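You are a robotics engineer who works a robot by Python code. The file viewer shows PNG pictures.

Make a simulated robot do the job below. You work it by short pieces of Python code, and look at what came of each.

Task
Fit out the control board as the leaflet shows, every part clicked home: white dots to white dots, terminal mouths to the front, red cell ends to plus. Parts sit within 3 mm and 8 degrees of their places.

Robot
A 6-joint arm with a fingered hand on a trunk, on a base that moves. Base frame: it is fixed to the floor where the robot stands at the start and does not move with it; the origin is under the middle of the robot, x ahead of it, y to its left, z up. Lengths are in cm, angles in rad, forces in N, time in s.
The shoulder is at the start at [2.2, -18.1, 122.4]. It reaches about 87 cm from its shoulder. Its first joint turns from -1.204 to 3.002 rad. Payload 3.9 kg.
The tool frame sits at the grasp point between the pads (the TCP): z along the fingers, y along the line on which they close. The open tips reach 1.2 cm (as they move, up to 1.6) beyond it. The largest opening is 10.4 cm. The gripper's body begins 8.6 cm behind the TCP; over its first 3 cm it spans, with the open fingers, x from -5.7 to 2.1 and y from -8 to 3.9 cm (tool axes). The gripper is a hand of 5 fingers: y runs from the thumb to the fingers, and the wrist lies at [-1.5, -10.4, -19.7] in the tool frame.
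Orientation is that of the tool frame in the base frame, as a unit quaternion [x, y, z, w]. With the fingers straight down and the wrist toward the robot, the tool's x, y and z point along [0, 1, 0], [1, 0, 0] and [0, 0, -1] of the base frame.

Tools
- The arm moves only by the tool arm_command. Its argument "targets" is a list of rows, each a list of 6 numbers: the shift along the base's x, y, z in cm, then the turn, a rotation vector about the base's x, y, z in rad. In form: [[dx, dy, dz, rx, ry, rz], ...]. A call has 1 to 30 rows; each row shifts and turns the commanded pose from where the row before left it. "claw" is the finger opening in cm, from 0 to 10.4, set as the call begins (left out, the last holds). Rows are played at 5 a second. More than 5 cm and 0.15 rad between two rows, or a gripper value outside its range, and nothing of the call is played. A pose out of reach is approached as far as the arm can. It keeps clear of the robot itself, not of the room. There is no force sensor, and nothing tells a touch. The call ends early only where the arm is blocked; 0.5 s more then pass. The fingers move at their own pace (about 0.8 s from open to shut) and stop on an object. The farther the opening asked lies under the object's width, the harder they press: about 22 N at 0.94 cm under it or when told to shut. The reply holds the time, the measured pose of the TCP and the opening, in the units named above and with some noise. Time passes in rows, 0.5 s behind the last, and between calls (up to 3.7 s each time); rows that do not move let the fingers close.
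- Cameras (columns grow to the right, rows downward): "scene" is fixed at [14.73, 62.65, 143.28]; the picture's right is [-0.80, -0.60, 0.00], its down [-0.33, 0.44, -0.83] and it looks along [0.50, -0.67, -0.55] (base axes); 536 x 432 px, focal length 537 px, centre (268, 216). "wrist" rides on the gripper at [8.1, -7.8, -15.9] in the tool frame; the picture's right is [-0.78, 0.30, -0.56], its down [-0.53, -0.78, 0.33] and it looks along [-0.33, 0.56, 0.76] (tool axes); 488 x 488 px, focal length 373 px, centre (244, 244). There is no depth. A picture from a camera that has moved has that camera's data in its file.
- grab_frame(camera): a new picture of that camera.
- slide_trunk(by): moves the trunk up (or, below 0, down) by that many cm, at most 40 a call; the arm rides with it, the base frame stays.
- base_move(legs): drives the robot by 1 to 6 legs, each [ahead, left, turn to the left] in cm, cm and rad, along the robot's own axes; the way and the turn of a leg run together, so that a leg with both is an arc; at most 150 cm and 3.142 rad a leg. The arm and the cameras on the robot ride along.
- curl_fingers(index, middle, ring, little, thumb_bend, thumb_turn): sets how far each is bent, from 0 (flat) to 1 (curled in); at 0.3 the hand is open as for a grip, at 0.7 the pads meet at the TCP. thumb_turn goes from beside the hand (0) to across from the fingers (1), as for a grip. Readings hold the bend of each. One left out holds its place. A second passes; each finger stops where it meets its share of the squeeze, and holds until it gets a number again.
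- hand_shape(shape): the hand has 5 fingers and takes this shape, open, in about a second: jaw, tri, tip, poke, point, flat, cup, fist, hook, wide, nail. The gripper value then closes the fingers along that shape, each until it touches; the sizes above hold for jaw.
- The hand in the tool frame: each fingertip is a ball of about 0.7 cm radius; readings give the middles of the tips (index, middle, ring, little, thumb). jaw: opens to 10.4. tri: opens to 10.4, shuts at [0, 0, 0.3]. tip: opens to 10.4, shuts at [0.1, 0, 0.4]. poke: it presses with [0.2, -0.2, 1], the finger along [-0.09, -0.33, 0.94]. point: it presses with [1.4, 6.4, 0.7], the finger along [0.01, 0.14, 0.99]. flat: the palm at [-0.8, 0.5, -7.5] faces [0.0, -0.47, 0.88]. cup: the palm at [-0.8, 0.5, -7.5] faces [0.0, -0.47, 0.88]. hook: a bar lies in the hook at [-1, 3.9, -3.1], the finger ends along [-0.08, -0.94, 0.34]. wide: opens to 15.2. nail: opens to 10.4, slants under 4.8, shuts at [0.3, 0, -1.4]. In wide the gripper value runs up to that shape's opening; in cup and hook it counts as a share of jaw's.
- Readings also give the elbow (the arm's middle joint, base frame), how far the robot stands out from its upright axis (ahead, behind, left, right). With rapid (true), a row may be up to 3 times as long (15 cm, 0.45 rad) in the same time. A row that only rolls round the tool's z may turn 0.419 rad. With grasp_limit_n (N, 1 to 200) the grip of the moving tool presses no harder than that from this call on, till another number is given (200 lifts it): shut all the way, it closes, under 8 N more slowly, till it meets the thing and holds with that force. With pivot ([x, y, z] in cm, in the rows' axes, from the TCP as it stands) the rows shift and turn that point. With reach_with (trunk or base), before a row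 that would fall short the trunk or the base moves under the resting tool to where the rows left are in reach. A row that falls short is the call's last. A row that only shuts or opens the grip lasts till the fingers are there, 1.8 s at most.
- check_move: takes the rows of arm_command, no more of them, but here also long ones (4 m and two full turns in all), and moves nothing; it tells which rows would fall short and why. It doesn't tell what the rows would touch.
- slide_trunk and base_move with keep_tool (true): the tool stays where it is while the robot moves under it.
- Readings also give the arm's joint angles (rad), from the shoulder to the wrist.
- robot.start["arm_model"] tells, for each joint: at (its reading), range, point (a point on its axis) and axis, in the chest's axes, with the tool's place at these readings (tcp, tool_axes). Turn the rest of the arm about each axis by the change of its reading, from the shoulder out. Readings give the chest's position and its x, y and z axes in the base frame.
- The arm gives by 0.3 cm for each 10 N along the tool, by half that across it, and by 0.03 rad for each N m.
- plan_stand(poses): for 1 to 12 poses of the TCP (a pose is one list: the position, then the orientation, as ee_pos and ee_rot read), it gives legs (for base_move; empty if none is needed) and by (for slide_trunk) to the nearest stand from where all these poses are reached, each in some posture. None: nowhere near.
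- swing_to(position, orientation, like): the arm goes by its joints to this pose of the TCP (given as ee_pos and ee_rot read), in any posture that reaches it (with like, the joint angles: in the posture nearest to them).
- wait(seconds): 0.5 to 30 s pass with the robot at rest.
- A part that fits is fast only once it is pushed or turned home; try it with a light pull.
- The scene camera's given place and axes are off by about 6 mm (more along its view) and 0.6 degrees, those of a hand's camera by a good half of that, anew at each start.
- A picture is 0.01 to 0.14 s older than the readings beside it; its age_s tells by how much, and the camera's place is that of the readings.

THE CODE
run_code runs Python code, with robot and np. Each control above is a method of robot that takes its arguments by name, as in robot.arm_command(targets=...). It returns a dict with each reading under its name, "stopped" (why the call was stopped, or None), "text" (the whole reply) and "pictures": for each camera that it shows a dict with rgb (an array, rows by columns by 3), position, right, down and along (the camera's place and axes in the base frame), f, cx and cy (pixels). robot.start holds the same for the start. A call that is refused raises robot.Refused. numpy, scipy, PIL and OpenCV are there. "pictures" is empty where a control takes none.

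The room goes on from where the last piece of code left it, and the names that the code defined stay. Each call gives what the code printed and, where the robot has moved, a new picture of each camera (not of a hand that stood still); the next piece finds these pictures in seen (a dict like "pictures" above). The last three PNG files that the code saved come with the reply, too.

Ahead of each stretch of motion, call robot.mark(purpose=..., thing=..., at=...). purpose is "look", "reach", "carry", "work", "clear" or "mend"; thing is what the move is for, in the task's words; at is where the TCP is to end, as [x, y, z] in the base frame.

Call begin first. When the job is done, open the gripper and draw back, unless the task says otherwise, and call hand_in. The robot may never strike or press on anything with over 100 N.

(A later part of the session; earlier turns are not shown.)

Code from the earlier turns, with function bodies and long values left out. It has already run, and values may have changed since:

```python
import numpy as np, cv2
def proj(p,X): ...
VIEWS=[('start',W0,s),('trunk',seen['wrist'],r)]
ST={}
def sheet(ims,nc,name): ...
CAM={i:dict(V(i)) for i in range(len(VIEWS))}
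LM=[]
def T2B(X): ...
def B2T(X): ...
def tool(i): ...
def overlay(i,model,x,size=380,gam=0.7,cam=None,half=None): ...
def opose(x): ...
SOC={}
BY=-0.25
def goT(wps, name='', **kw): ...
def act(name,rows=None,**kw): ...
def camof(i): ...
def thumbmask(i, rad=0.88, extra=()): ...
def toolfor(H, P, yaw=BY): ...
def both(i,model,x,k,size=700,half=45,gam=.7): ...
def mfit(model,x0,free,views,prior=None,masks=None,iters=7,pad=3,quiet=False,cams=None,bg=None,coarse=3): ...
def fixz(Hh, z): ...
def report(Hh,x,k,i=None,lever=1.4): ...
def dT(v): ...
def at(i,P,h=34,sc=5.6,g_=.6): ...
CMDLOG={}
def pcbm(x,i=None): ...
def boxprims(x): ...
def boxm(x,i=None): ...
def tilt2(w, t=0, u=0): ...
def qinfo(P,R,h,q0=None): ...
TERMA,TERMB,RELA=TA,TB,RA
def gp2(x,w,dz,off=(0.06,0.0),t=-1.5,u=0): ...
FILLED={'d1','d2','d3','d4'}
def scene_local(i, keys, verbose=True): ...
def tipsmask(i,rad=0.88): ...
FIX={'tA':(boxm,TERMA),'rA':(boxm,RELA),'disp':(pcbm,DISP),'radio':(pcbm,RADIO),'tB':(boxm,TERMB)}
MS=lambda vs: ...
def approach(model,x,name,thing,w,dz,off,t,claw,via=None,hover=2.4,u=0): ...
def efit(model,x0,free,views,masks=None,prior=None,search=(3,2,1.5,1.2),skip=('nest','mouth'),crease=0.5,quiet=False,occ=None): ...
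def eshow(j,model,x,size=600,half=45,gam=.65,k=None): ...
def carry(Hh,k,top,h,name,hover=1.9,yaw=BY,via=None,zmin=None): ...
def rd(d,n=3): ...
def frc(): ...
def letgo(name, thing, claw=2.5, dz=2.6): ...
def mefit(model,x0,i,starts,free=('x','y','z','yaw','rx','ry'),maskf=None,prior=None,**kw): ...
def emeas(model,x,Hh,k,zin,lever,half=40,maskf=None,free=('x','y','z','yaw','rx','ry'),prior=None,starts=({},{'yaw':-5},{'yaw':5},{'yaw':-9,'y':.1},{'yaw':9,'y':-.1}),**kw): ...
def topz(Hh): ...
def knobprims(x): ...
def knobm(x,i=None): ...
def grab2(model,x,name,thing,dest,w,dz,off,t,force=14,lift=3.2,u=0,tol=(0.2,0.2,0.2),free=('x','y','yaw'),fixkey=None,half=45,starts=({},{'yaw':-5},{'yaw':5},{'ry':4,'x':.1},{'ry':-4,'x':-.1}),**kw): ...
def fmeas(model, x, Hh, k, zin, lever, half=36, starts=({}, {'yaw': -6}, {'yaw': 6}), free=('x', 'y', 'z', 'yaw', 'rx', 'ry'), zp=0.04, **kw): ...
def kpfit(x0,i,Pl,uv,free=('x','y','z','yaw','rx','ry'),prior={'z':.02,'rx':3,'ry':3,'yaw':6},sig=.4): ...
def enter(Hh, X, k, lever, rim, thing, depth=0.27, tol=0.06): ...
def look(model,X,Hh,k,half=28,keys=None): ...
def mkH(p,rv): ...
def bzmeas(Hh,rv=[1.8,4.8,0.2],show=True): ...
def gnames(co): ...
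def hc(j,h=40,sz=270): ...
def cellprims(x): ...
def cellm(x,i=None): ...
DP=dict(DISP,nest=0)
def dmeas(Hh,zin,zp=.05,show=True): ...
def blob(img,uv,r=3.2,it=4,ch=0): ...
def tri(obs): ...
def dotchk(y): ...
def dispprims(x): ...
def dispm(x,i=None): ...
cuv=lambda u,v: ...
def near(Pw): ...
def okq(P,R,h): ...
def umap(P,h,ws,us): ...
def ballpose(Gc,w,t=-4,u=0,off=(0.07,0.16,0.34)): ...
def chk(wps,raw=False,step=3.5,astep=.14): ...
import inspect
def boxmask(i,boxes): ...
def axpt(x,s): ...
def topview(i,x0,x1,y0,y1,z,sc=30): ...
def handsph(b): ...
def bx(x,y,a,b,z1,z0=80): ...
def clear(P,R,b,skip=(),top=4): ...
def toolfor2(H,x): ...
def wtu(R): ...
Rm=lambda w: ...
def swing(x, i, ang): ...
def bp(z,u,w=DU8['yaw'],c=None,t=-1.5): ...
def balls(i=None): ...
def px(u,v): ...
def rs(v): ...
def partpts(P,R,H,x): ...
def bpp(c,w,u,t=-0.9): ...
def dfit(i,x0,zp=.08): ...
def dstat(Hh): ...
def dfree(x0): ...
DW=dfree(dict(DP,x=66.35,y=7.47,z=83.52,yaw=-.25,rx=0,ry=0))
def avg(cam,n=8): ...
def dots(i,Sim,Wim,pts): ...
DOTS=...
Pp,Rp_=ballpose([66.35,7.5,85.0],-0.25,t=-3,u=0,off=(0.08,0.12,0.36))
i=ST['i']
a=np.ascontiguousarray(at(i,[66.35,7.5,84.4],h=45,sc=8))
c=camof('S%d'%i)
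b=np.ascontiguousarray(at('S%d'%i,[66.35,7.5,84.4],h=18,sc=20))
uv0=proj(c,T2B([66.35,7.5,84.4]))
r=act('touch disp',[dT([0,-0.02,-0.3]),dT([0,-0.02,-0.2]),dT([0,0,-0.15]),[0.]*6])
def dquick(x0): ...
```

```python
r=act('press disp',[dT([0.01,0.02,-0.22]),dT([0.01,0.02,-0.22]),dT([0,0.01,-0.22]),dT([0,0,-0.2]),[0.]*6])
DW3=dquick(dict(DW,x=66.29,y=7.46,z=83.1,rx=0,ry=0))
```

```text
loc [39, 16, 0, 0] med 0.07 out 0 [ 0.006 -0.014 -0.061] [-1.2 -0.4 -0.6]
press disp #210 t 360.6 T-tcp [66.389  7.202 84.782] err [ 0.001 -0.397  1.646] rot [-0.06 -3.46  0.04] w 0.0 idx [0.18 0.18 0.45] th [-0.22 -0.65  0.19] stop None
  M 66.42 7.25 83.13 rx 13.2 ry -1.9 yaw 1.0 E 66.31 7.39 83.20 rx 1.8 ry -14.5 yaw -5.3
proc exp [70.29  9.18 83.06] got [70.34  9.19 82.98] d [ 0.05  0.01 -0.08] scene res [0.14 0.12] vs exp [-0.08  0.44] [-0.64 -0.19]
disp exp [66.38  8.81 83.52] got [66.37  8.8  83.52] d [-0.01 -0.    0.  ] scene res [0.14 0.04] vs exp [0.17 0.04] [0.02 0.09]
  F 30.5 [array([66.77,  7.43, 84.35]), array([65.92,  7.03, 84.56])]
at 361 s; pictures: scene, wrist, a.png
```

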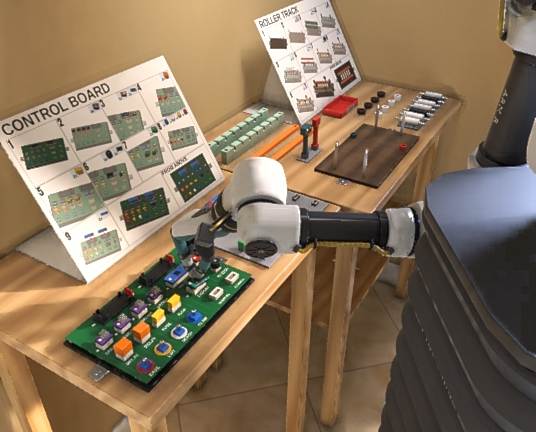

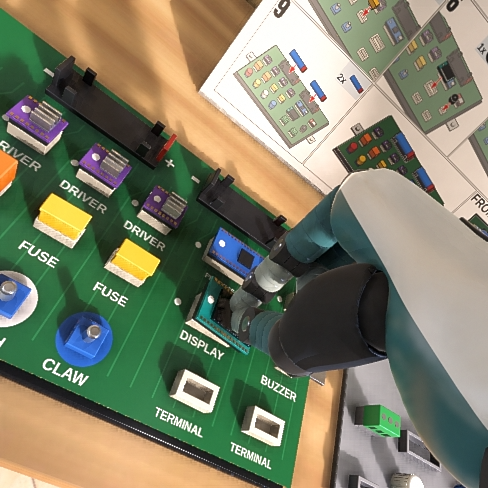

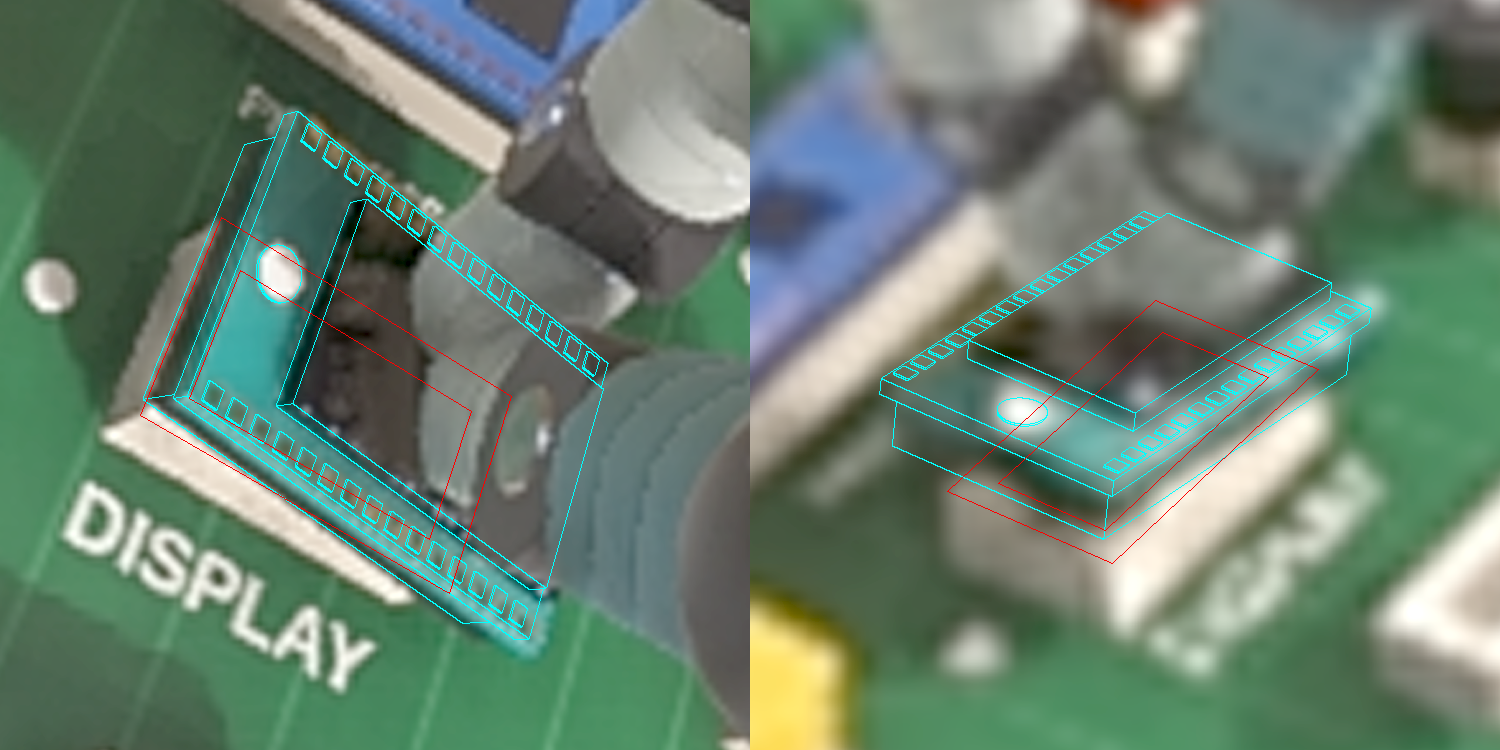

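```python
robot.mark(purpose='mend',thing='display',at=[float(a) for a in T2B([66.33,8.3,84.4])])
r=act('shift on disp',[dT([0,0,0.5]),dT([0,0,0.55]),dT([0,0.3,0.45]),dT([0,0.45,0.1]),[0.]*6])
DW4=dquick(dict(DW,x=66.33,y=7.25,z=83.22,rx=11,ry=-2))
```

```text
loc [38, 16, 0, 0] med 0.07 out 0 [0.021 0.044 0.026] [-1.1  0.2 -0.8]
shift on disp #211 t 362.1 T-tcp [66.393  8.276 85.445] err [ 0.004 -0.073  0.709] rot [ 0.12 -2.97  0.02] w 0.0 idx [0.15 0.22 0.35] th [-0.09 -0.84  0.32] stop None
  M 66.44 7.17 83.20 rx 8.1 ry -2.0 yaw 0.2 E 66.35 7.15 83.19 rx 7.9 ry 5.9 yaw -1.6
proc exp [70.29  9.18 83.06] got [70.38  9.17 82.93] d [ 0.09 -0.01 -0.13] scene res [0.19 0.14] vs exp [-0.09  0.5 ] [-0.51 -0.27]
disp exp [66.42  8.75 83.44] got [66.41  8.74 83.45] d [-0.01 -0.01  0.  ] scene res [0.04 0.01] vs exp [ 0.14 -0.02] [0.11 0.27]
  F -0.7 [array([66.8 ,  8.48, 85.12]), array([65.74,  8.24, 85.09])]
at 362 s; pictures: scene, wrist, a.png
```

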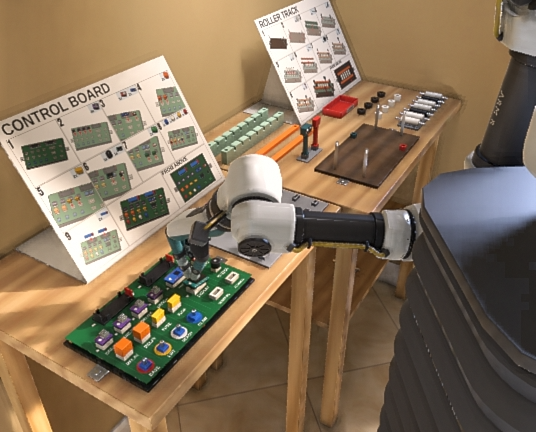

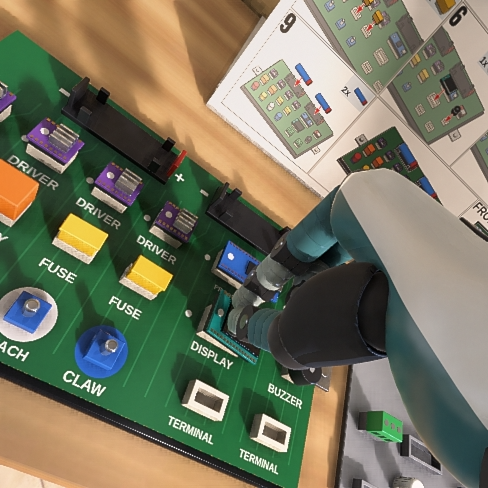

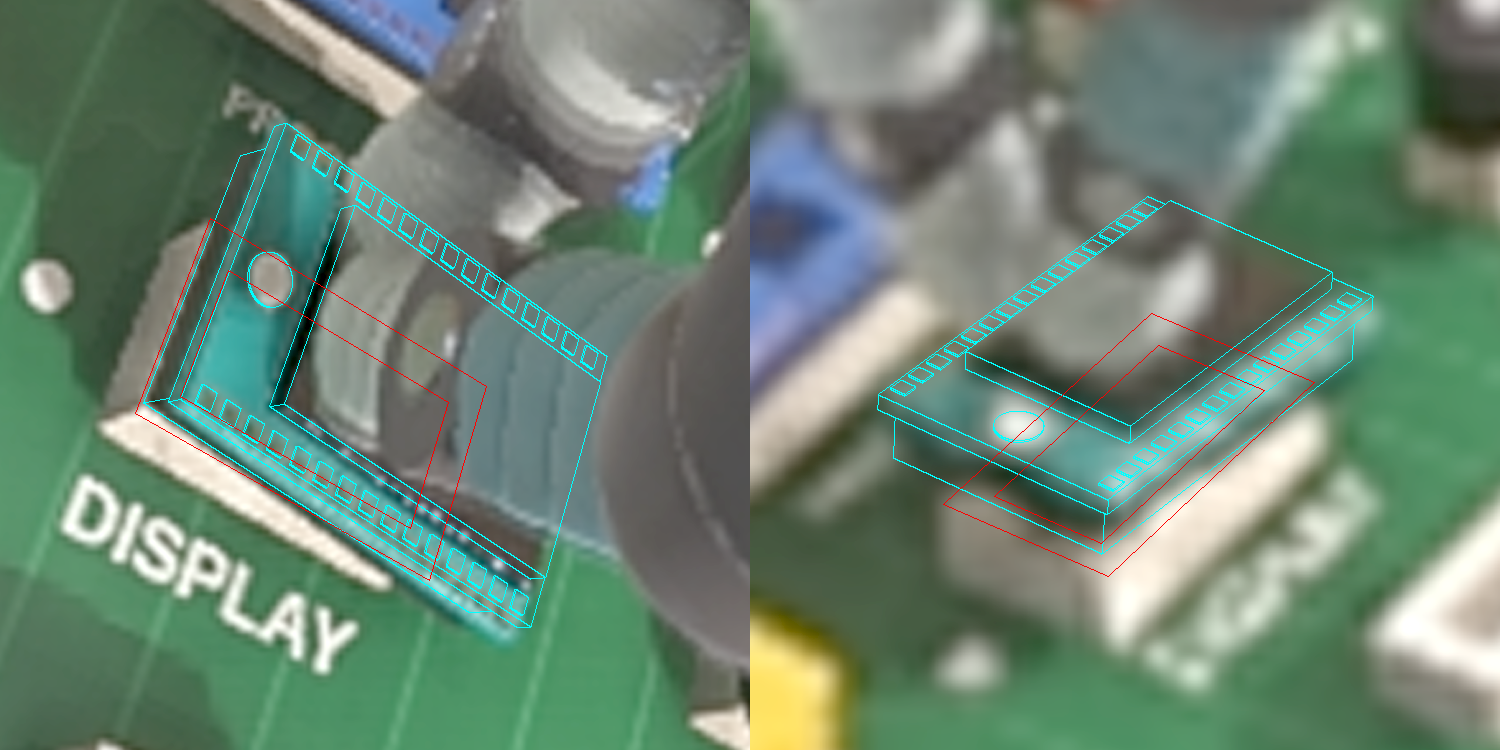

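```python
ST['ez']=0.72
robot.mark(purpose='work',thing='display',at=[float(a) for a in T2B([66.39,8.1,84.42])])
r=act('press disp end',[dT([0,-0.28,-0.35]),dT([0,-0.02,-0.25]),dT([0,0.09,-0.27]),dT([0,0.09,-0.27]),dT([0,0.08,-0.27]),dT([0,0.04,-0.2]),[0.]*6])
DW5=dquick(dict(DW,x=66.3,y=7.45,z=83.08,rx=0,ry=0))
```

```text
loc [37, 17, 0, 0] med 0.07 out 0 [ 0.022 -0.067  0.009] [-0.3 -0.1 -0.8]
press disp end #212 t 364.1 T-tcp [66.441  8.336 84.545] err [ 0.052 -0.013  1.419] rot [ 0.27 -3.14  0.04] w 0.0 idx [0.21 0.26 0.34] th [-0.32 -0.51  0.35] stop None
  M 66.38 7.49 82.98 rx -8.5 ry 1.2 yaw -0.3 E 66.32 7.49 83.06 rx -11.2 ry 2.0 yaw 0.5
proc exp [70.29  9.18 83.06] got [70.37  9.17 82.94] d [ 0.08 -0.01 -0.12] scene res [0.16 0.14] vs exp [-0.09  0.47] [-0.55 -0.21]
disp exp [66.39  9.08 82.76] got [66.33  9.16 82.88] d [-0.06  0.08  0.13] scene res [-0.15 -0.03] vs exp [-0.24 -0.2 ] [-0.37 -0.37]
  F 23.3 [array([66.89,  8.6 , 84.23]), array([66.12,  8.07, 84.18])]
at 364 s; pictures: scene, wrist, a.png
```

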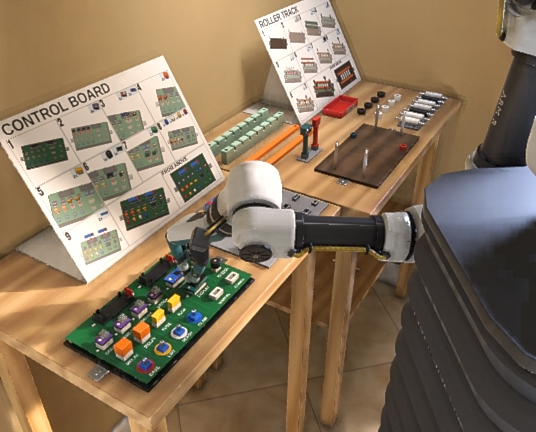

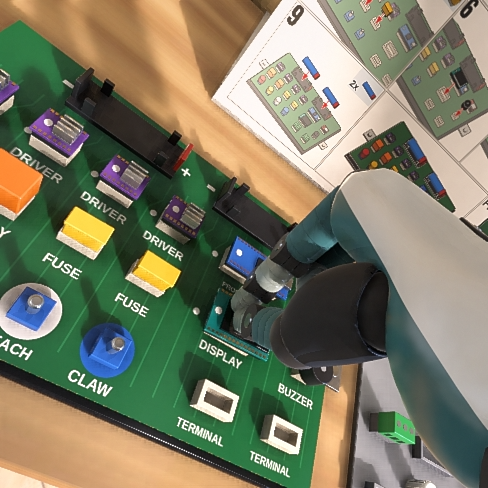

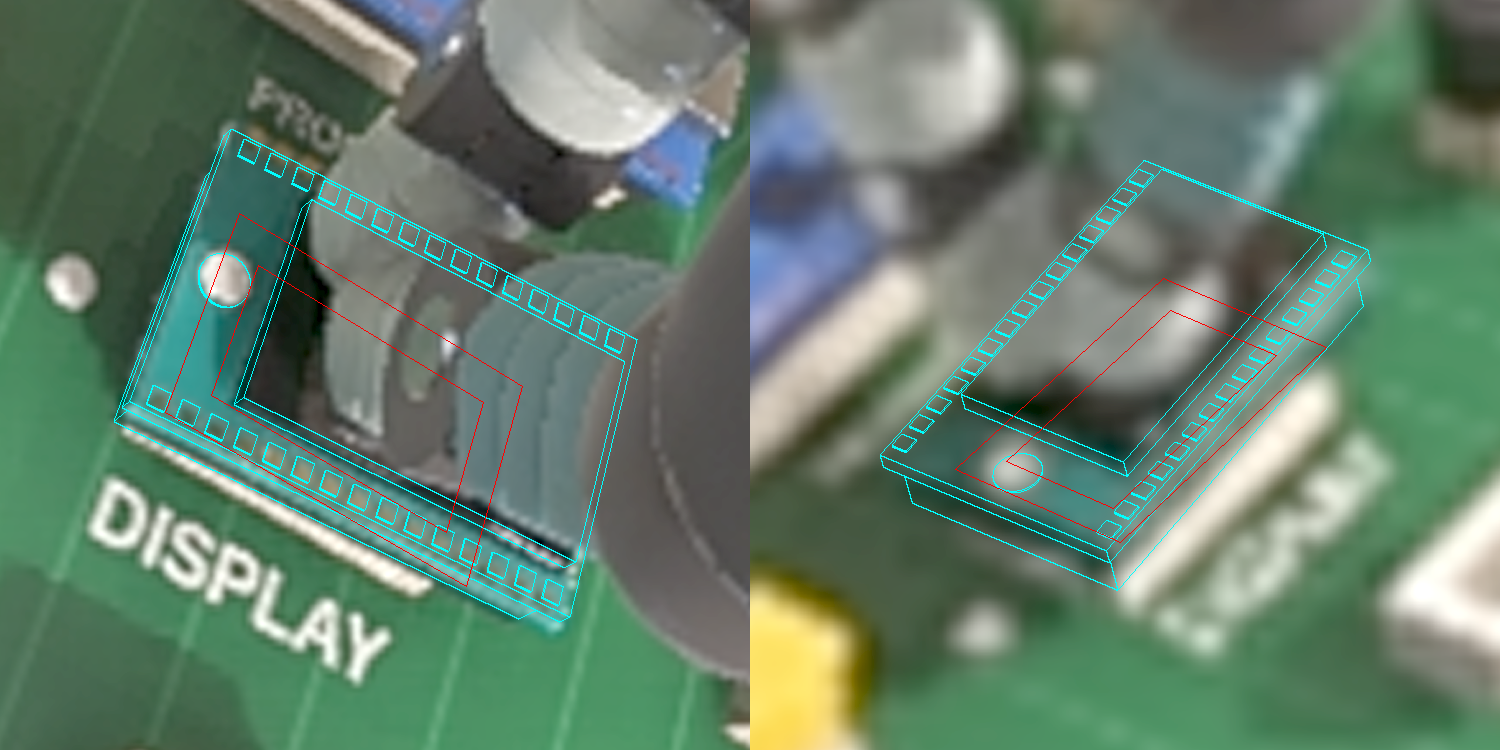

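```python
robot.mark(purpose='work',thing='display',at=[float(a) for a in T2B([66.39,7.65,84.45])])
r=act('press disp mid',[dT([0,0,0.55]),dT([0,-0.05,0.55]),dT([-0.03,-0.5,0.05]),dT([0,-0.03,-0.3]),dT([0,0,-0.3]),dT([0,0,-0.3]),dT([0,0,-0.28]),dT([0,0,-0.25]),[0.]*6])
DW6=dquick(dict(DW,x=66.3,y=7.45,z=83.05,rx=0,ry=0))
```

```text
loc [41, 16, 0, 0] med 0.07 out 0 [ 0.093  0.005 -0.019] [-0.2 -0.7 -0.8]
press disp mid #213 t 365.9 T-tcp [66.311  7.668 84.475] err [-0.048 -0.101  1.629] rot [ 0.15 -3.31  0.08] w 0.0 idx [0.21 0.26 0.34] th [-0.41 -0.39  0.13] stop None
  M 66.20 7.54 83.13 rx -1.5 ry 1.6 yaw -1.2 E 66.30 7.49 83.06 rx -0.8 ry 0.1 yaw 0.0
proc exp [70.29  9.18 83.06] got [70.36  9.18 82.96] d [ 0.07 -0.01 -0.1 ] scene res [0.15 0.14] vs exp [-0.08  0.45] [-0.52 -0.16]
disp exp [66.23  9.15 83.11] got [66.38  9.05 82.88] d [ 0.15 -0.1  -0.22] scene res [0.05 0.02] vs exp [-0.16  0.38] [ 0.32 -0.27]
  F 30.3 [array([66.76,  7.93, 84.16]), array([66.1 ,  7.31, 84.33])]
at 366 s; pictures: scene, wrist, a.png
```

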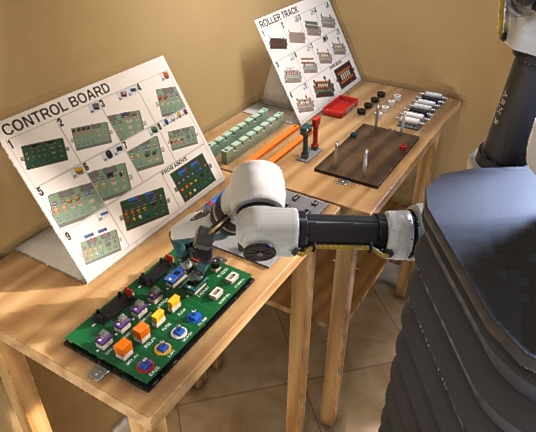

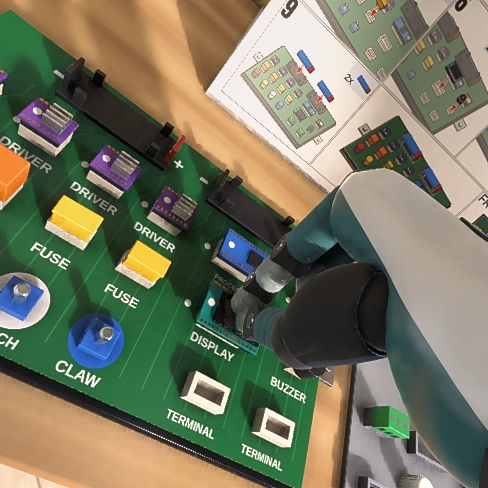

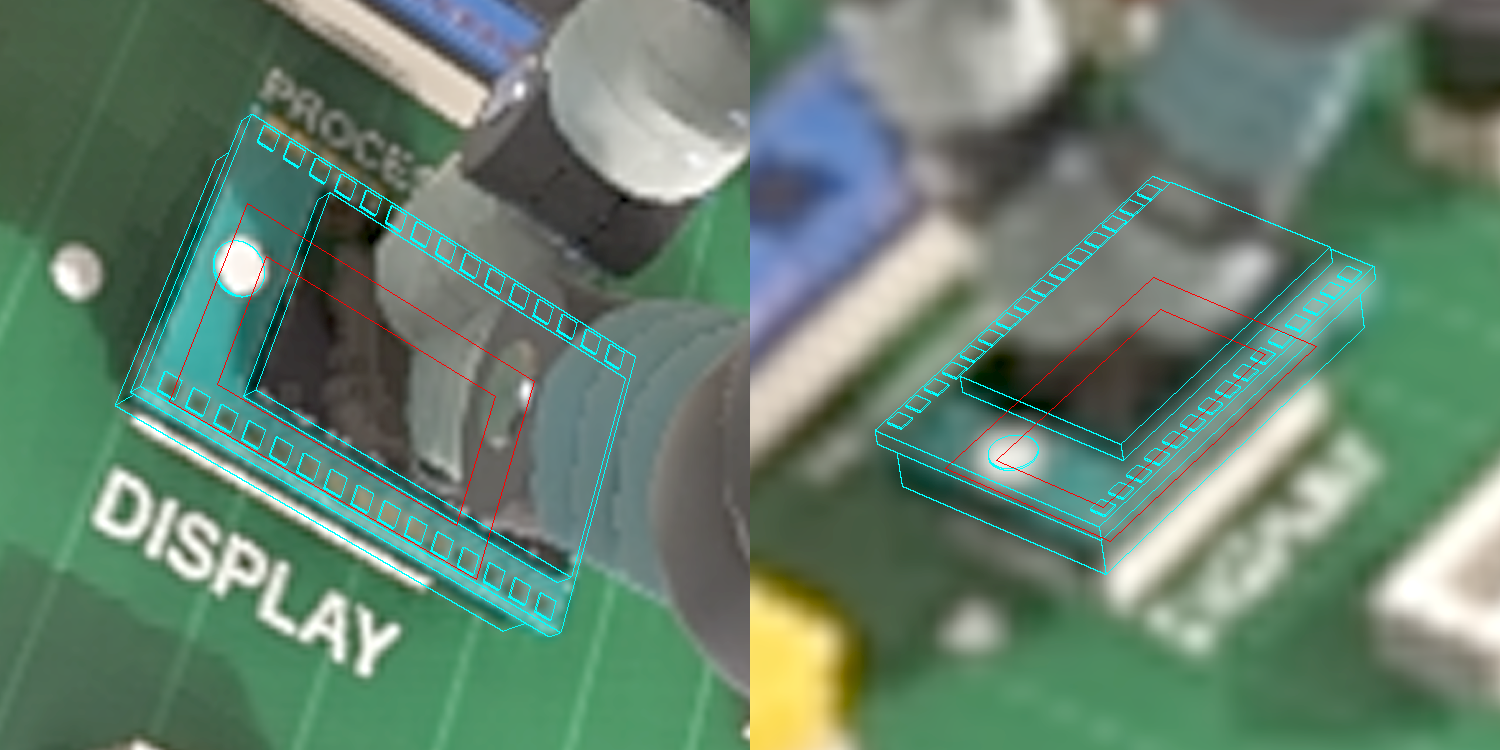

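```python
robot.mark(purpose='clear',thing='display',at=[float(a) for a in T2B([66.2,6.0,86.6])])
robot.arm_command(targets=[dT([0,0,0.6]),dT([0,0,0.7])]);ST['cp']=ST['cp']+np.array([0,0,1.3])
r=act('off disp 3',[dT([0,-0.2,0.8]),dT([0,-1.3,1.0])],claw=2.15)
i=ST['i'];scene_local(i,['t1','t2'],False);msk=tipsmask(i,.9)|thumbmask(i,.9)
x0=dict(DW,x=66.3,y=7.46,z=83.04,rx=0,ry=0,yaw=-.25)
ye=efit(pcbm,x0,['x','y','z','yaw','rx','ry'],[i],masks={i:msk},skip=('nest','pin1_','pin-1_'))
y=mfit(pcbm,ye,['x','y','z','yaw','rx','ry'],[i],masks={i:msk},iters=6)
dots(i,avg('scene',5),CAM[i]['rgb'],dict(proc=DOTS['proc'],disp=np.array([66.283,9.06,83.06])))
sheet([both(i,pcbm,y,'disp',750,54,.6),both('S%d'%i,pcbm,y,'disp',750,20,.6)],2,'a.png')
```

```text
loc [40, 19, 0, 0] med 0.08 out 1 [ 0.03  -0.056 -0.021] [-1.8 -0.4  1.2]
off disp 3 #214 t 367.7 T-tcp [66.3    6.074 86.758] err [-0.059 -0.195  0.812] rot [ 0.17 -2.93  0.01] w 1.92 idx [-0.1   1.69  0.44] th [ 0.   -1.81  0.29] stop None
  E: x=66.338(0.02) y=7.453(0.01) z=82.903(0.04) yaw=0.040(0.22) rx=-0.194(0.53) ry=-6.681(0.63) cost 0.39 n 373
x=66.392 y=7.443 z=82.833 yaw=-0.062 rx=-0.246 ry=-2.972 rms 11.5 [214]
proc exp [70.29  9.18 83.06] got [70.36  9.18 82.94] d [ 0.07  0.   -0.12] scene res [0.18 0.12] vs exp [-0.11  0.51] [-0.47 -0.25]
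disp exp [66.28  9.06 83.06] got [66.36  9.08 82.93] d [ 0.07  0.02 -0.13] scene res [0.17 0.05] vs exp [-0.17  0.56] [-0.7  -0.62]
at 368 s; pictures: scene, wrist, a.png
```

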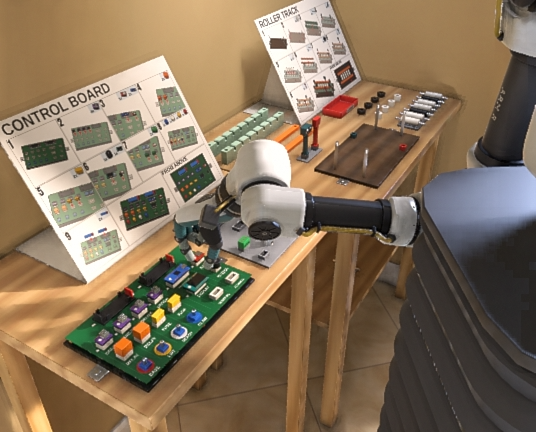

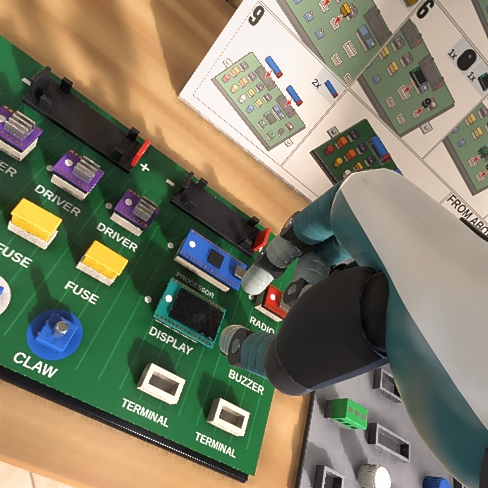

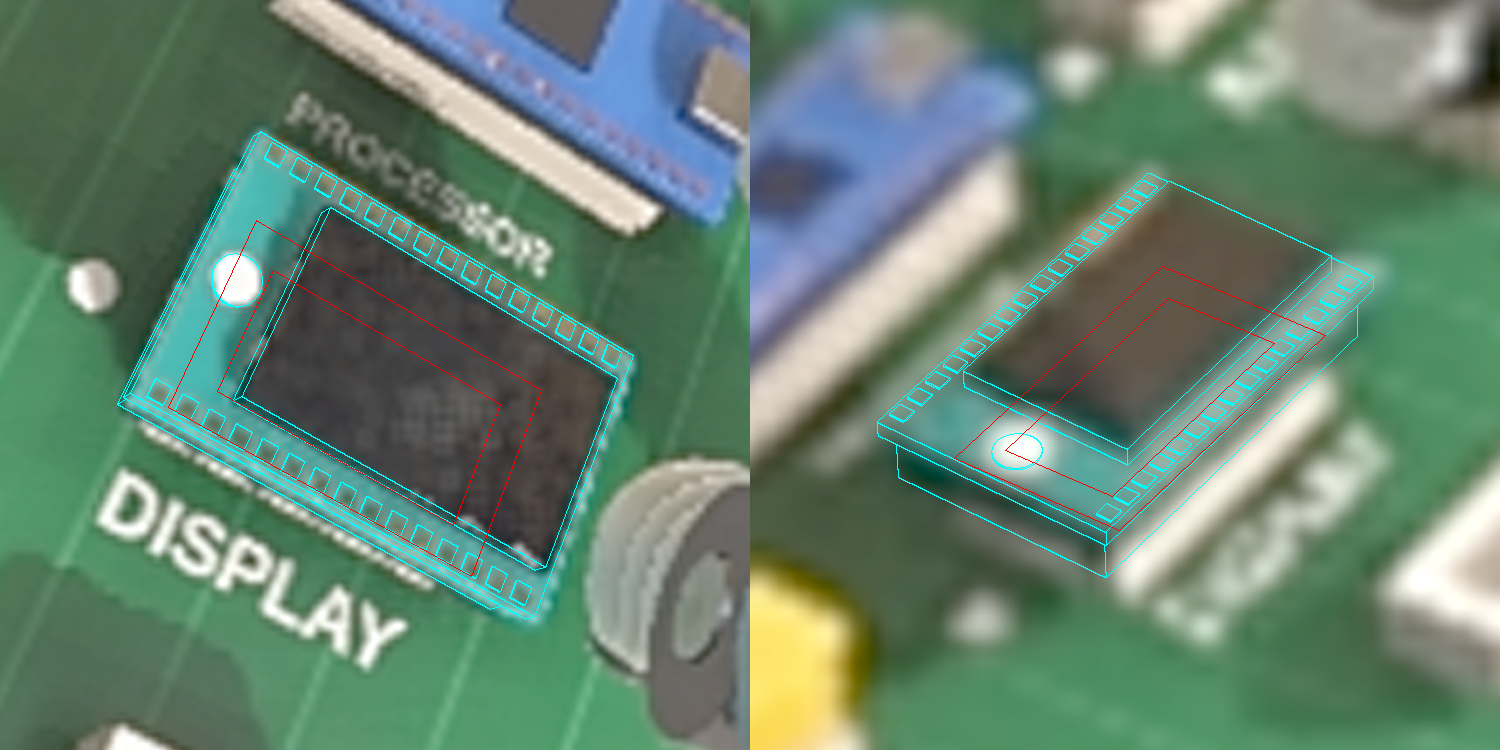

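```python
FILLED.add('disp')
print(rd(TERMA));print(rd(TERMB));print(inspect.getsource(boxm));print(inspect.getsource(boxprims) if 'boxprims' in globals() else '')
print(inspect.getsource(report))
tB=efit(boxm,TERMB,['x','y','z','yaw','a','b','hb'],[191,192,194,196,197,204,207,211,214])
a=[eshow(j,boxm,tB,size=460,half=h_,gam=.7) for j,h_ in((196,110),(194,28),(214,35))]
tA=efit(boxm,TERMA,['x','y','z','yaw'],[196,201,202,203],masks={j:tipsmask(j) for j in(196,201,202,203)})
a+=[eshow(j,boxm,tA,size=460,half=h_,gam=.7) for j,h_ in((196,35),(202,35),(203,35))]
sheet(a,3,'a.png')
```

```text
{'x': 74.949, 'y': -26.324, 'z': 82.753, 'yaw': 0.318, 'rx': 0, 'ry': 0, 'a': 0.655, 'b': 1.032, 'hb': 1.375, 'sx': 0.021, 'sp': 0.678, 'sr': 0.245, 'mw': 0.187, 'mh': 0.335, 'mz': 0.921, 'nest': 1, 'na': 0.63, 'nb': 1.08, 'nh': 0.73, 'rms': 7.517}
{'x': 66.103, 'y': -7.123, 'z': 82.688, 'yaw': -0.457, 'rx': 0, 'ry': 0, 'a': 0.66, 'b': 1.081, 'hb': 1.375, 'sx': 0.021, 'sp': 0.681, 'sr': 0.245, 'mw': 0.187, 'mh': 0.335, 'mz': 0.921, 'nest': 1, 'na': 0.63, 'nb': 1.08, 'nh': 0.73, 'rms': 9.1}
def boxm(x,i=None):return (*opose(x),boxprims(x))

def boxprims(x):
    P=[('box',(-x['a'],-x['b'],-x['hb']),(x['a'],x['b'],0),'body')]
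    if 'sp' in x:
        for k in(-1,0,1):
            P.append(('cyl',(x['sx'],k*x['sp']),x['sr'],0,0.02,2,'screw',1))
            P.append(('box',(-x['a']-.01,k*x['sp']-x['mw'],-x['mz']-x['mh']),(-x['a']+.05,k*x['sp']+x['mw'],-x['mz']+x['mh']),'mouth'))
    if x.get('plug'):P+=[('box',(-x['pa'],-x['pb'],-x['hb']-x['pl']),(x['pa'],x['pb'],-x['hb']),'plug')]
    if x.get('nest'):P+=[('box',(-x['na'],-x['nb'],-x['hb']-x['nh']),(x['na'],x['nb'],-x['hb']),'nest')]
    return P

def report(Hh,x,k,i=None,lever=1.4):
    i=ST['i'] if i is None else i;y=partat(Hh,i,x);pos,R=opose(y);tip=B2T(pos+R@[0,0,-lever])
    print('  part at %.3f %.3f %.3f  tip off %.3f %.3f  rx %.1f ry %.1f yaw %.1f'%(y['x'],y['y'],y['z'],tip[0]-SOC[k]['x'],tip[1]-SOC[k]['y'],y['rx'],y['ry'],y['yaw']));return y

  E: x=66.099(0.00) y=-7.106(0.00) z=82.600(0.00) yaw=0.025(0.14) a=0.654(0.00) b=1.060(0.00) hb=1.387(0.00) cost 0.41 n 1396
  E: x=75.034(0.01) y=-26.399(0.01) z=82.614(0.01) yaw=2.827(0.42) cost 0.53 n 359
at 368 s; pictures: a.png
```

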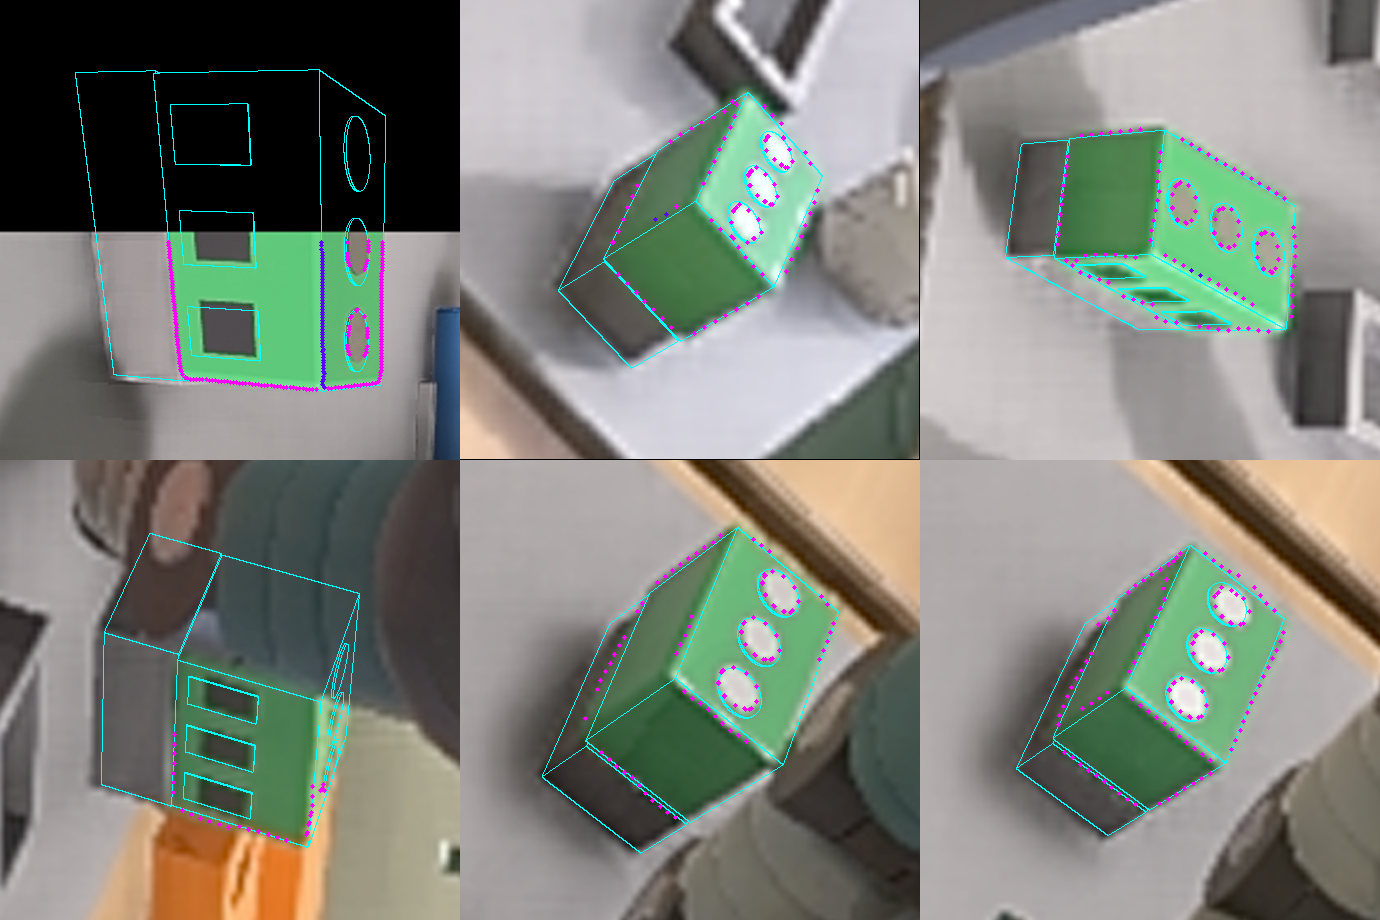

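```python
tB=efit(boxm,dict(tB,mz=.85,mh=.26,mw=.21,sr=.22,sx=0),['mz','mh','mw','sr','sp','sx'],[196,197,198,214],skip=('nest',),search=(3,2,1.5))
tB=efit(boxm,tB,['x','y','z','yaw','a','b','hb'],[191,192,194,196,197,204,207,211,214],skip=('nest',),search=(1.5,1.2))
TERMB=tB;TERMA=efit(boxm,dict(tB,x=75.03,y=-26.38,yaw=0),['x','y','yaw'],[196,201,202,203],masks={j:tipsmask(j) for j in(196,201,202,203)},prior={'yaw':1},skip=('nest',))
GP=gp2(TERMB,0,-0.12,off=(0.05,0.14),t=-3);print(GP[0],qinfo(*GP,40.7),clear(*GP,1.8,skip=('tB',)))
GA=gp2(TERMA,0,-0.12,off=(0.05,0.14),t=-3);print(GA[0],[(h_,qinfo(*GA,h_)) for h_ in(35,40.7)],clear(*GA,1.8,skip=('tA',)))
for k in('t1','t2'):
    for h_ in(40.7,45,50,55):print(k,h_,qinfo([SOC[k]['x']-.14,SOC[k]['y']-.05,83.5],tilt2(0,-3,0),h_),qinfo([SOC[k]['x']-.14,SOC[k]['y']-.05,86.5],tilt2(0,-3,0),h_))
print(FIX.keys(),[ (L['name'],L.get('gone')) for L in LM if L['grp']=='mat'])
```

```text
  E: mz=0.868(0.00) mh=0.247(0.00) mw=0.201(0.00) sr=0.203(0.00) sp=0.653(0.00) sx=0.065(0.00) cost 0.46 n 1219
  E: x=66.073(0.00) y=-7.103(0.00) z=82.609(0.00) yaw=0.183(0.12) a=0.652(0.00) b=1.061(0.00) hb=1.382(0.00) cost 0.37 n 1596
  E: x=75.023(0.00) y=-26.402(0.01) yaw=1.962(0.39) cost 0.49 n 366
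[65.933 -7.153 82.482] ([-0.42, 0.55, 1.79, -0.08, -0.88, 0.99], 'lim 0.72 (j3)', 'body 0.51', 'sig 0.39') [(1.77, 'mat', 'thumb'), (2.2, 'kw', 'thumbT'), (3.28, 'n1', 'thumbT'), (3.79, 'n2', 'indexT')]
[ 74.884 -26.452  82.482] [(35, ([-0.23, 0.86, 1.31, 0.55, -0.53, 0.55], 'lim 0.93 (j0)', 'body 0.83', 'sig 0.21')), (40.7, ([-0.47, 0.97, 1.32, 0.45, -0.38, 0.89], 'lim 0.69 (j0)', 'body 0.94', 'sig 0.15'))] [(1.32, 'n3', 'thumbT'), (1.45, 'kr', 'indexT'), (1.77, 'mat', 'thumb'), (2.77, 'n7', 'thumbT')]
t1 40.7 ([-0.2, 0.03, 1.82, -0.41, -1.06, 0.72], 'lim 0.43 (j1)', 'body 0.00', 'sig 0.40') ([-0.2, 0.03, 1.92, -0.39, -1.15, 0.67], 'lim 0.43 (j1)', 'body 0.00', 'sig 0.40')
t1 45 ([-0.27, 0.11, 1.86, -0.39, -1.08, 0.83], 'lim 0.51 (j1)', 'body 0.08', 'sig 0.40') ([-0.26, 0.12, 1.96, -0.36, -1.17, 0.79], 'lim 0.52 (j1)', 'body 0.09', 'sig 0.39')
t1 50 ([-0.35, 0.2, 1.9, -0.37, -1.1, 0.98], 'lim 0.61 (j1)', 'body 0.17', 'sig 0.40') ([-0.35, 0.23, 2.0, -0.34, -1.19, 0.95], 'lim 0.51 (j3)', 'body 0.20', 'sig 0.38')
t1 55 ([-0.45, 0.31, 1.93, -0.35, -1.11, 1.14], 'lim 0.58 (j3)', 'body 0.27', 'sig 0.39') ([-0.46, 0.35, 2.04, -0.31, -1.21, 1.13], 'lim 0.48 (j3)', 'body 0.31', 'sig 0.34')
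t2 40.7 ([-0.29, 0.17, 1.88, -0.3, -1.04, 0.78], 'lim 0.57 (j1)', 'body 0.14', 'sig 0.40') ([-0.29, 0.19, 1.98, -0.27, -1.14, 0.76], 'lim 0.54 (j3)', 'body 0.16', 'sig 0.39')
t2 45 ([-0.37, 0.26, 1.91, -0.3, -1.05, 0.92], 'lim 0.60 (j3)', 'body 0.23', 'sig 0.40') ([-0.38, 0.29, 2.01, -0.26, -1.14, 0.91], 'lim 0.50 (j3)', 'body 0.26', 'sig 0.37')
t2 50 ([-0.48, 0.37, 1.94, -0.29, -1.05, 1.1], 'lim 0.57 (j3)', 'body 0.33', 'sig 0.38') ([-0.5, 0.42, 2.04, -0.25, -1.14, 1.11], 'lim 0.47 (j3)', 'body 0.38', 'sig 0.32')
t2 55 ([-0.6, 0.47, 1.97, -0.29, -1.05, 1.3], 'lim 0.55 (j3)', 'body 0.44', 'sig 0.34') ([-0.63, 0.55, 2.07, -0.24, -1.13, 1.34], 'lim 0.44 (j3)', 'body 0.52', 'sig 0.27')
dict_keys(['tA', 'tB']) [('dA', True), ('dB', True), ('radio', True), ('disp', True), ('proc', True), ('procchip', True), ('radiocan', True), ('tA', None), ('tB', None), ('dC', True), ('fA', True)]
at 368 s; pictures: none, as the robot has not moved
```

```python
y=approach(boxm,TERMB,'tB','terminal',0,-0.12,(0.05,0.14),-3,2.15,hover=2.2)
i=ST['i'];ye=efit(boxm,TERMB,['x','y','yaw'],[i],masks={i:tipsmask(i)},skip=('nest',))
sheet([overlay(i,boxm,y,600,.6,half=50),eshow(i,boxm,ye,600,50)],2,'a.png');print(ST['r']['fingertips'])
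```

```text
rows 6 sig 0.36 lim 0.54 body 0.12 maxstep 0.11 end [-0.417  0.546  1.793 -0.077 -0.876  0.997]
  loc [35, 6, 0, 1] med 0.06 out 0 [-0.043  0.034  0.044] [-0.4  0.6  0.2]
over tB #215 t 369.3 T-tcp [66.117 -7.173 84.757] err [ 0.125 -0.215  0.887] rot [ 0.23 -2.98  0.04] w 2.09 idx [-0.1   1.69  0.44] th [-0.04 -1.93  0.25] stop None
x=66.080 y=-7.081 yaw=0.575 rms 9.8 [215]
  E: x=66.090(0.01) y=-7.077(0.01) yaw=0.957(0.48) cost 0.33 n 148
[[-0.1, 1.69, 0.44], [-0.88, -0.43, -4.68], [-2.48, -0.69, -5.48], [-3.69, -0.77, -6.22], [-0.04, -1.93, 0.25]]
at 369 s; pictures: scene, wrist, a.png
```

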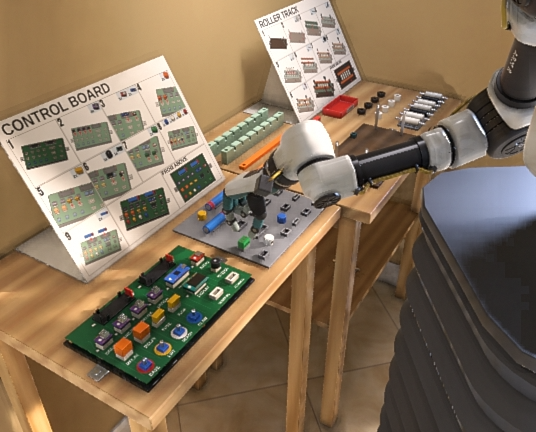

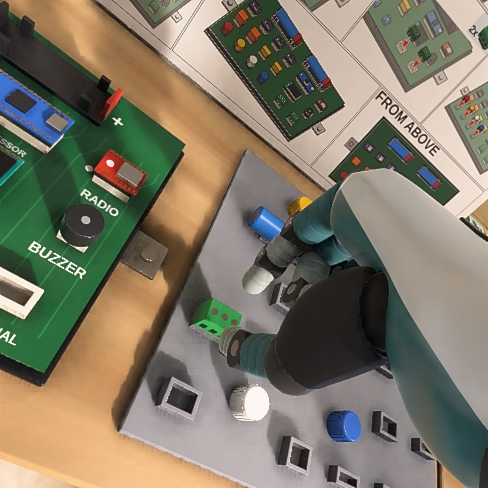

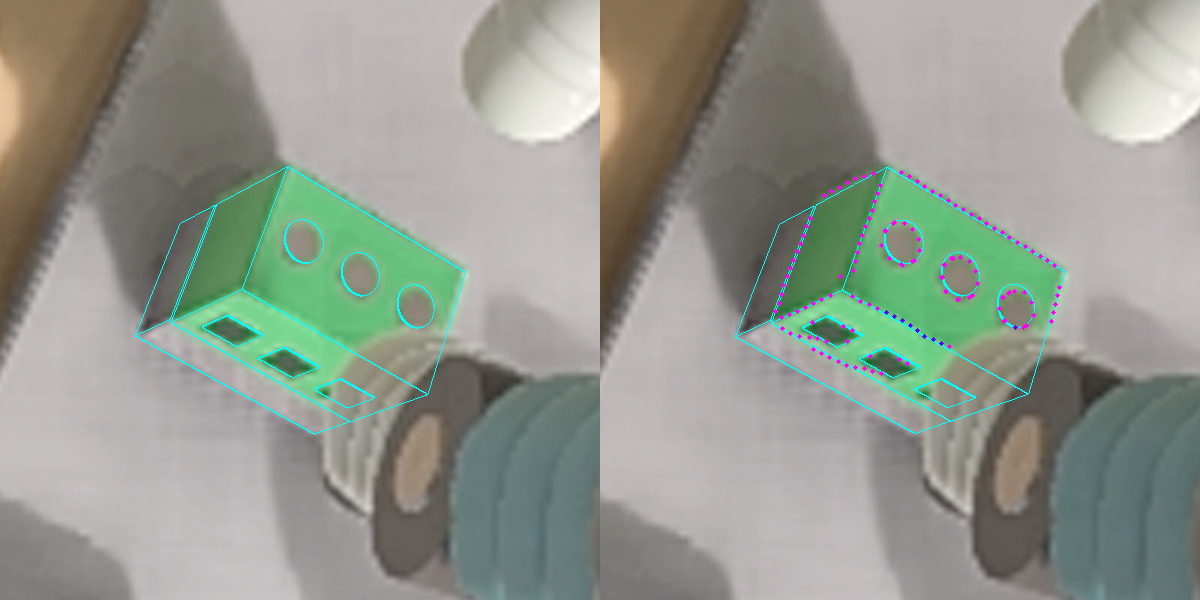

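```python
tB=dict(TERMB,x=66.083,y=-7.087,yaw=0.2)
H_8,got=grab2(boxm,tB,'tB','terminal',[SOC['t2']['x']-.14,SOC['t2']['y']-.05,83.6],0,-0.12,(0.05,0.14),-3,force=14,lift=3.2,skip=('nest',))
print(ST['r']['width'],ST['r']['fingertips'])
```

```text
loc [29, 6, 0, 0] med 0.09 out 0 [-0.023 -0.036  0.082] [-0.   0.1 -0.1]
at tB #216 t 371.1 T-tcp [65.765 -7.138 82.376] err [-0.053 -0.216  0.781] rot [-0.2  -3.31  0.04] w 2.09 idx [-0.1   1.69  0.44] th [-0.04 -1.93  0.25] stop None
  E: x=66.068(0.01) y=-7.074(0.01) yaw=-0.026(0.44) cost 0.31 n 168
  grasp error in tool axes [ 0.013  0.17  -0.096] got [ 0.063  0.316 -0.216]
  loc [37, 5, 0, 1] med 0.05 out 0 [-0.029 -0.054  0.002] [ 0.  -0.3  0.2]
lift tB #217 t 373.1 T-tcp [65.703 -7.069 85.587] err [-0.116 -0.147  0.791] rot [-0.27 -2.96  0.01] w 0.94 idx [0.3  1.17 0.43] th [-0.06 -1.    0.32] stop None
  starts [(np.float64(0.45), np.float64(11.8), np.float64(-0.4), np.float64(-3.1)), (np.float64(0.47), np.float64(11.9), np.float64(-0.2), np.float64(-4.0)), (np.float64(0.49), np.float64(11.5), np.float64(-0.4), np.float64(-2.9)), (np.float64(0.51), np.float64(11.2), np.float64(-0.4), np.float64(-1.9)), (np.float64(0.54), np.float64(11.1), np.float64(-0.4), np.float64(-2.6))]
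  in hand [ 0.148  0.242 -0.265] [ 0.454 -0.219 11.787]
0.94 [[0.3, 1.17, 0.43], [-0.77, -0.24, -5.73], [-2.5, -0.58, -6.4], [-3.76, -0.59, -6.91], [-0.06, -1.0, 0.32]]
at 373 s; pictures: scene, wrist, a.png
```

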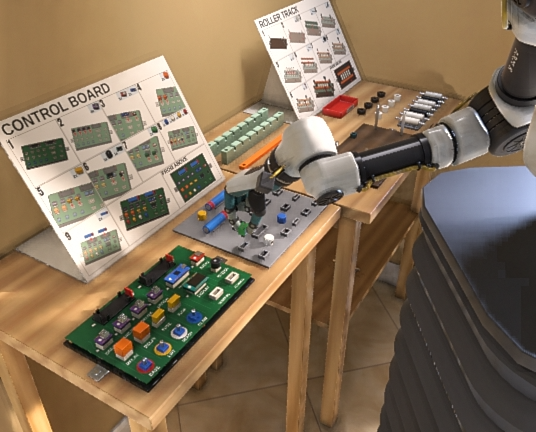

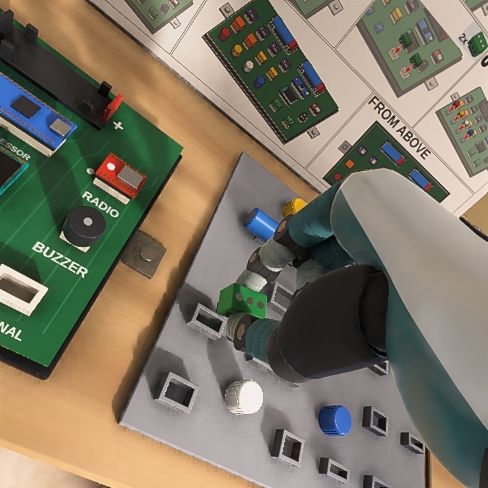

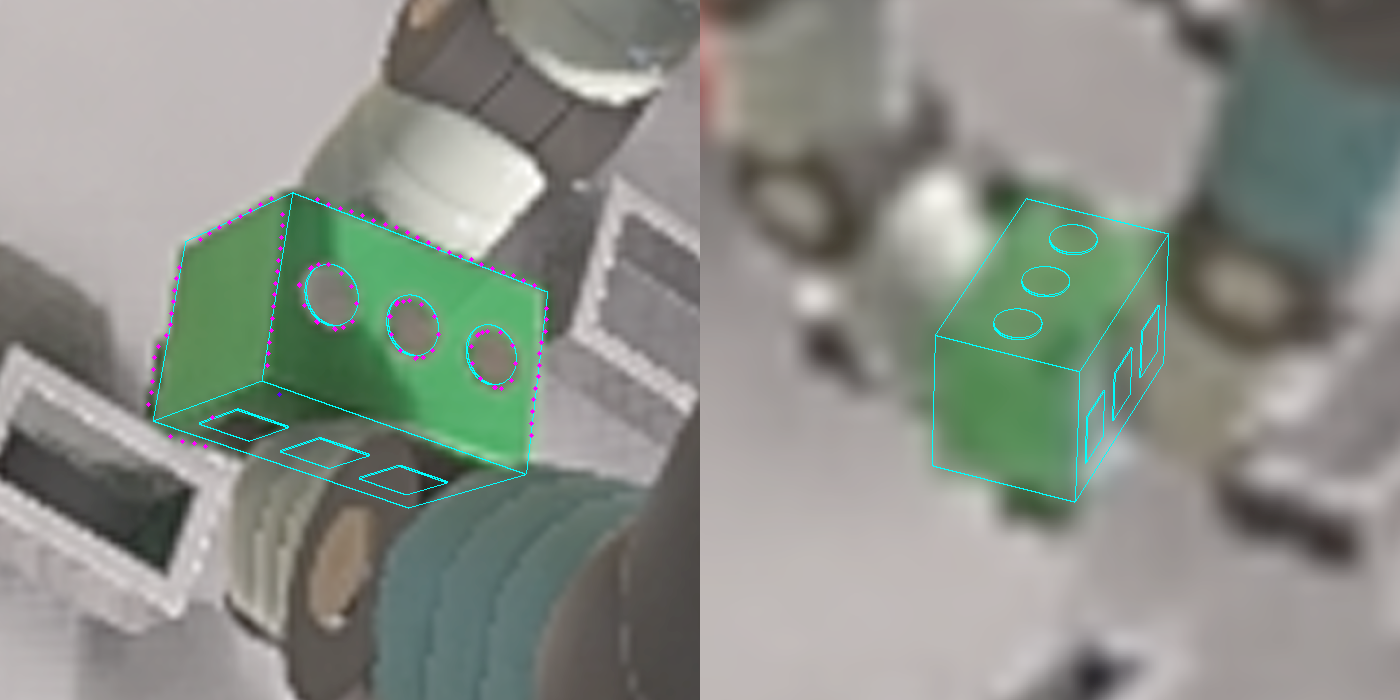

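```python
TX=dict(TERMB,nest=0)
H_8=fixz(H_8,-0.23);RIM=82.315+1.385+0.66
Pn=toolfor(H_8,[SOC['t2']['x'],SOC['t2']['y'],RIM],BY);print(Pn[0],wtu(Pn[1]),qinfo(*Pn,40.7),clear(Pn[0]-[0,0,.66],Pn[1],1.8,skip=('tB','board')))
Pn=carry(H_8,'t2',RIM,None,'tB',hover=1.3,via=[([65.1,-5.5,86.0],ST['R'])])
y,H_8=emeas(boxm,TX,H_8,'t2',-0.23,2.0,starts=({},{'yaw':-4},{'yaw':4}),skip=('nest',))
print(ST['r']['width'],ST['r']['fingertips'])
```

```text
[61.98   2.499 84.132] {'w': np.float64(-12.0), 'u': np.float64(-0.5), 't': np.float64(0.2)} ([-0.22, 0.12, 1.86, -0.39, -1.23, 0.92], 'lim 0.52 (j1)', 'body 0.10', 'sig 0.41') [(0.54, 'buz', 'indexT'), (2.88, 'mat', 'thumb'), (4.15, 'radio', 'index'), (9.04, 'kw', 'little')]
rows 4 sig 0.32 lim 0.53 body 0.10 maxstep 0.18 end [-0.219  0.125  1.901 -0.376 -1.268  0.904]
  pre [61.98   2.499 85.432] ([-0.22, 0.12, 1.86, -0.39, -1.23, 0.92], 'lim 0.52 (j1)', 'body 0.10', 'sig 0.41')
  loc [51, 15, 0, 0] med 0.07 out 0 [ 0.026 -0.054  0.039] [-0.3  0.4 -1.3]
carry tB #218 t 374.4 T-tcp [62.075  2.494 85.322] err [-0.021 -0.152  0.681] rot [ -0.53   0.1  -11.99] w 0.94 idx [0.3  1.17 0.43] th [ 0.34 -1.18  0.42] stop None
  starts [(np.float64(0.37), np.float64(-12.8), np.float64(3.1), np.float64(1.1)), (np.float64(0.4), np.float64(-12.7), np.float64(3.1), np.float64(1.1)), (np.float64(0.68), np.float64(20.5), np.float64(-0.8), np.float64(0.5))]
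  in hand [ 0.329  0.224 -0.257] [ 3.636  1.081 -0.791] cost 0.37
  part at 62.375 2.755 85.548  tip off 0.097 0.296  rx 3.1 ry 1.1 yaw -12.8
0.94 [[0.3, 1.17, 0.43], [-0.94, -0.22, -5.82], [-2.54, -0.41, -6.64], [-3.69, -0.55, -7.06], [0.34, -1.18, 0.42]]
at 374 s; pictures: scene, wrist, a.png
```

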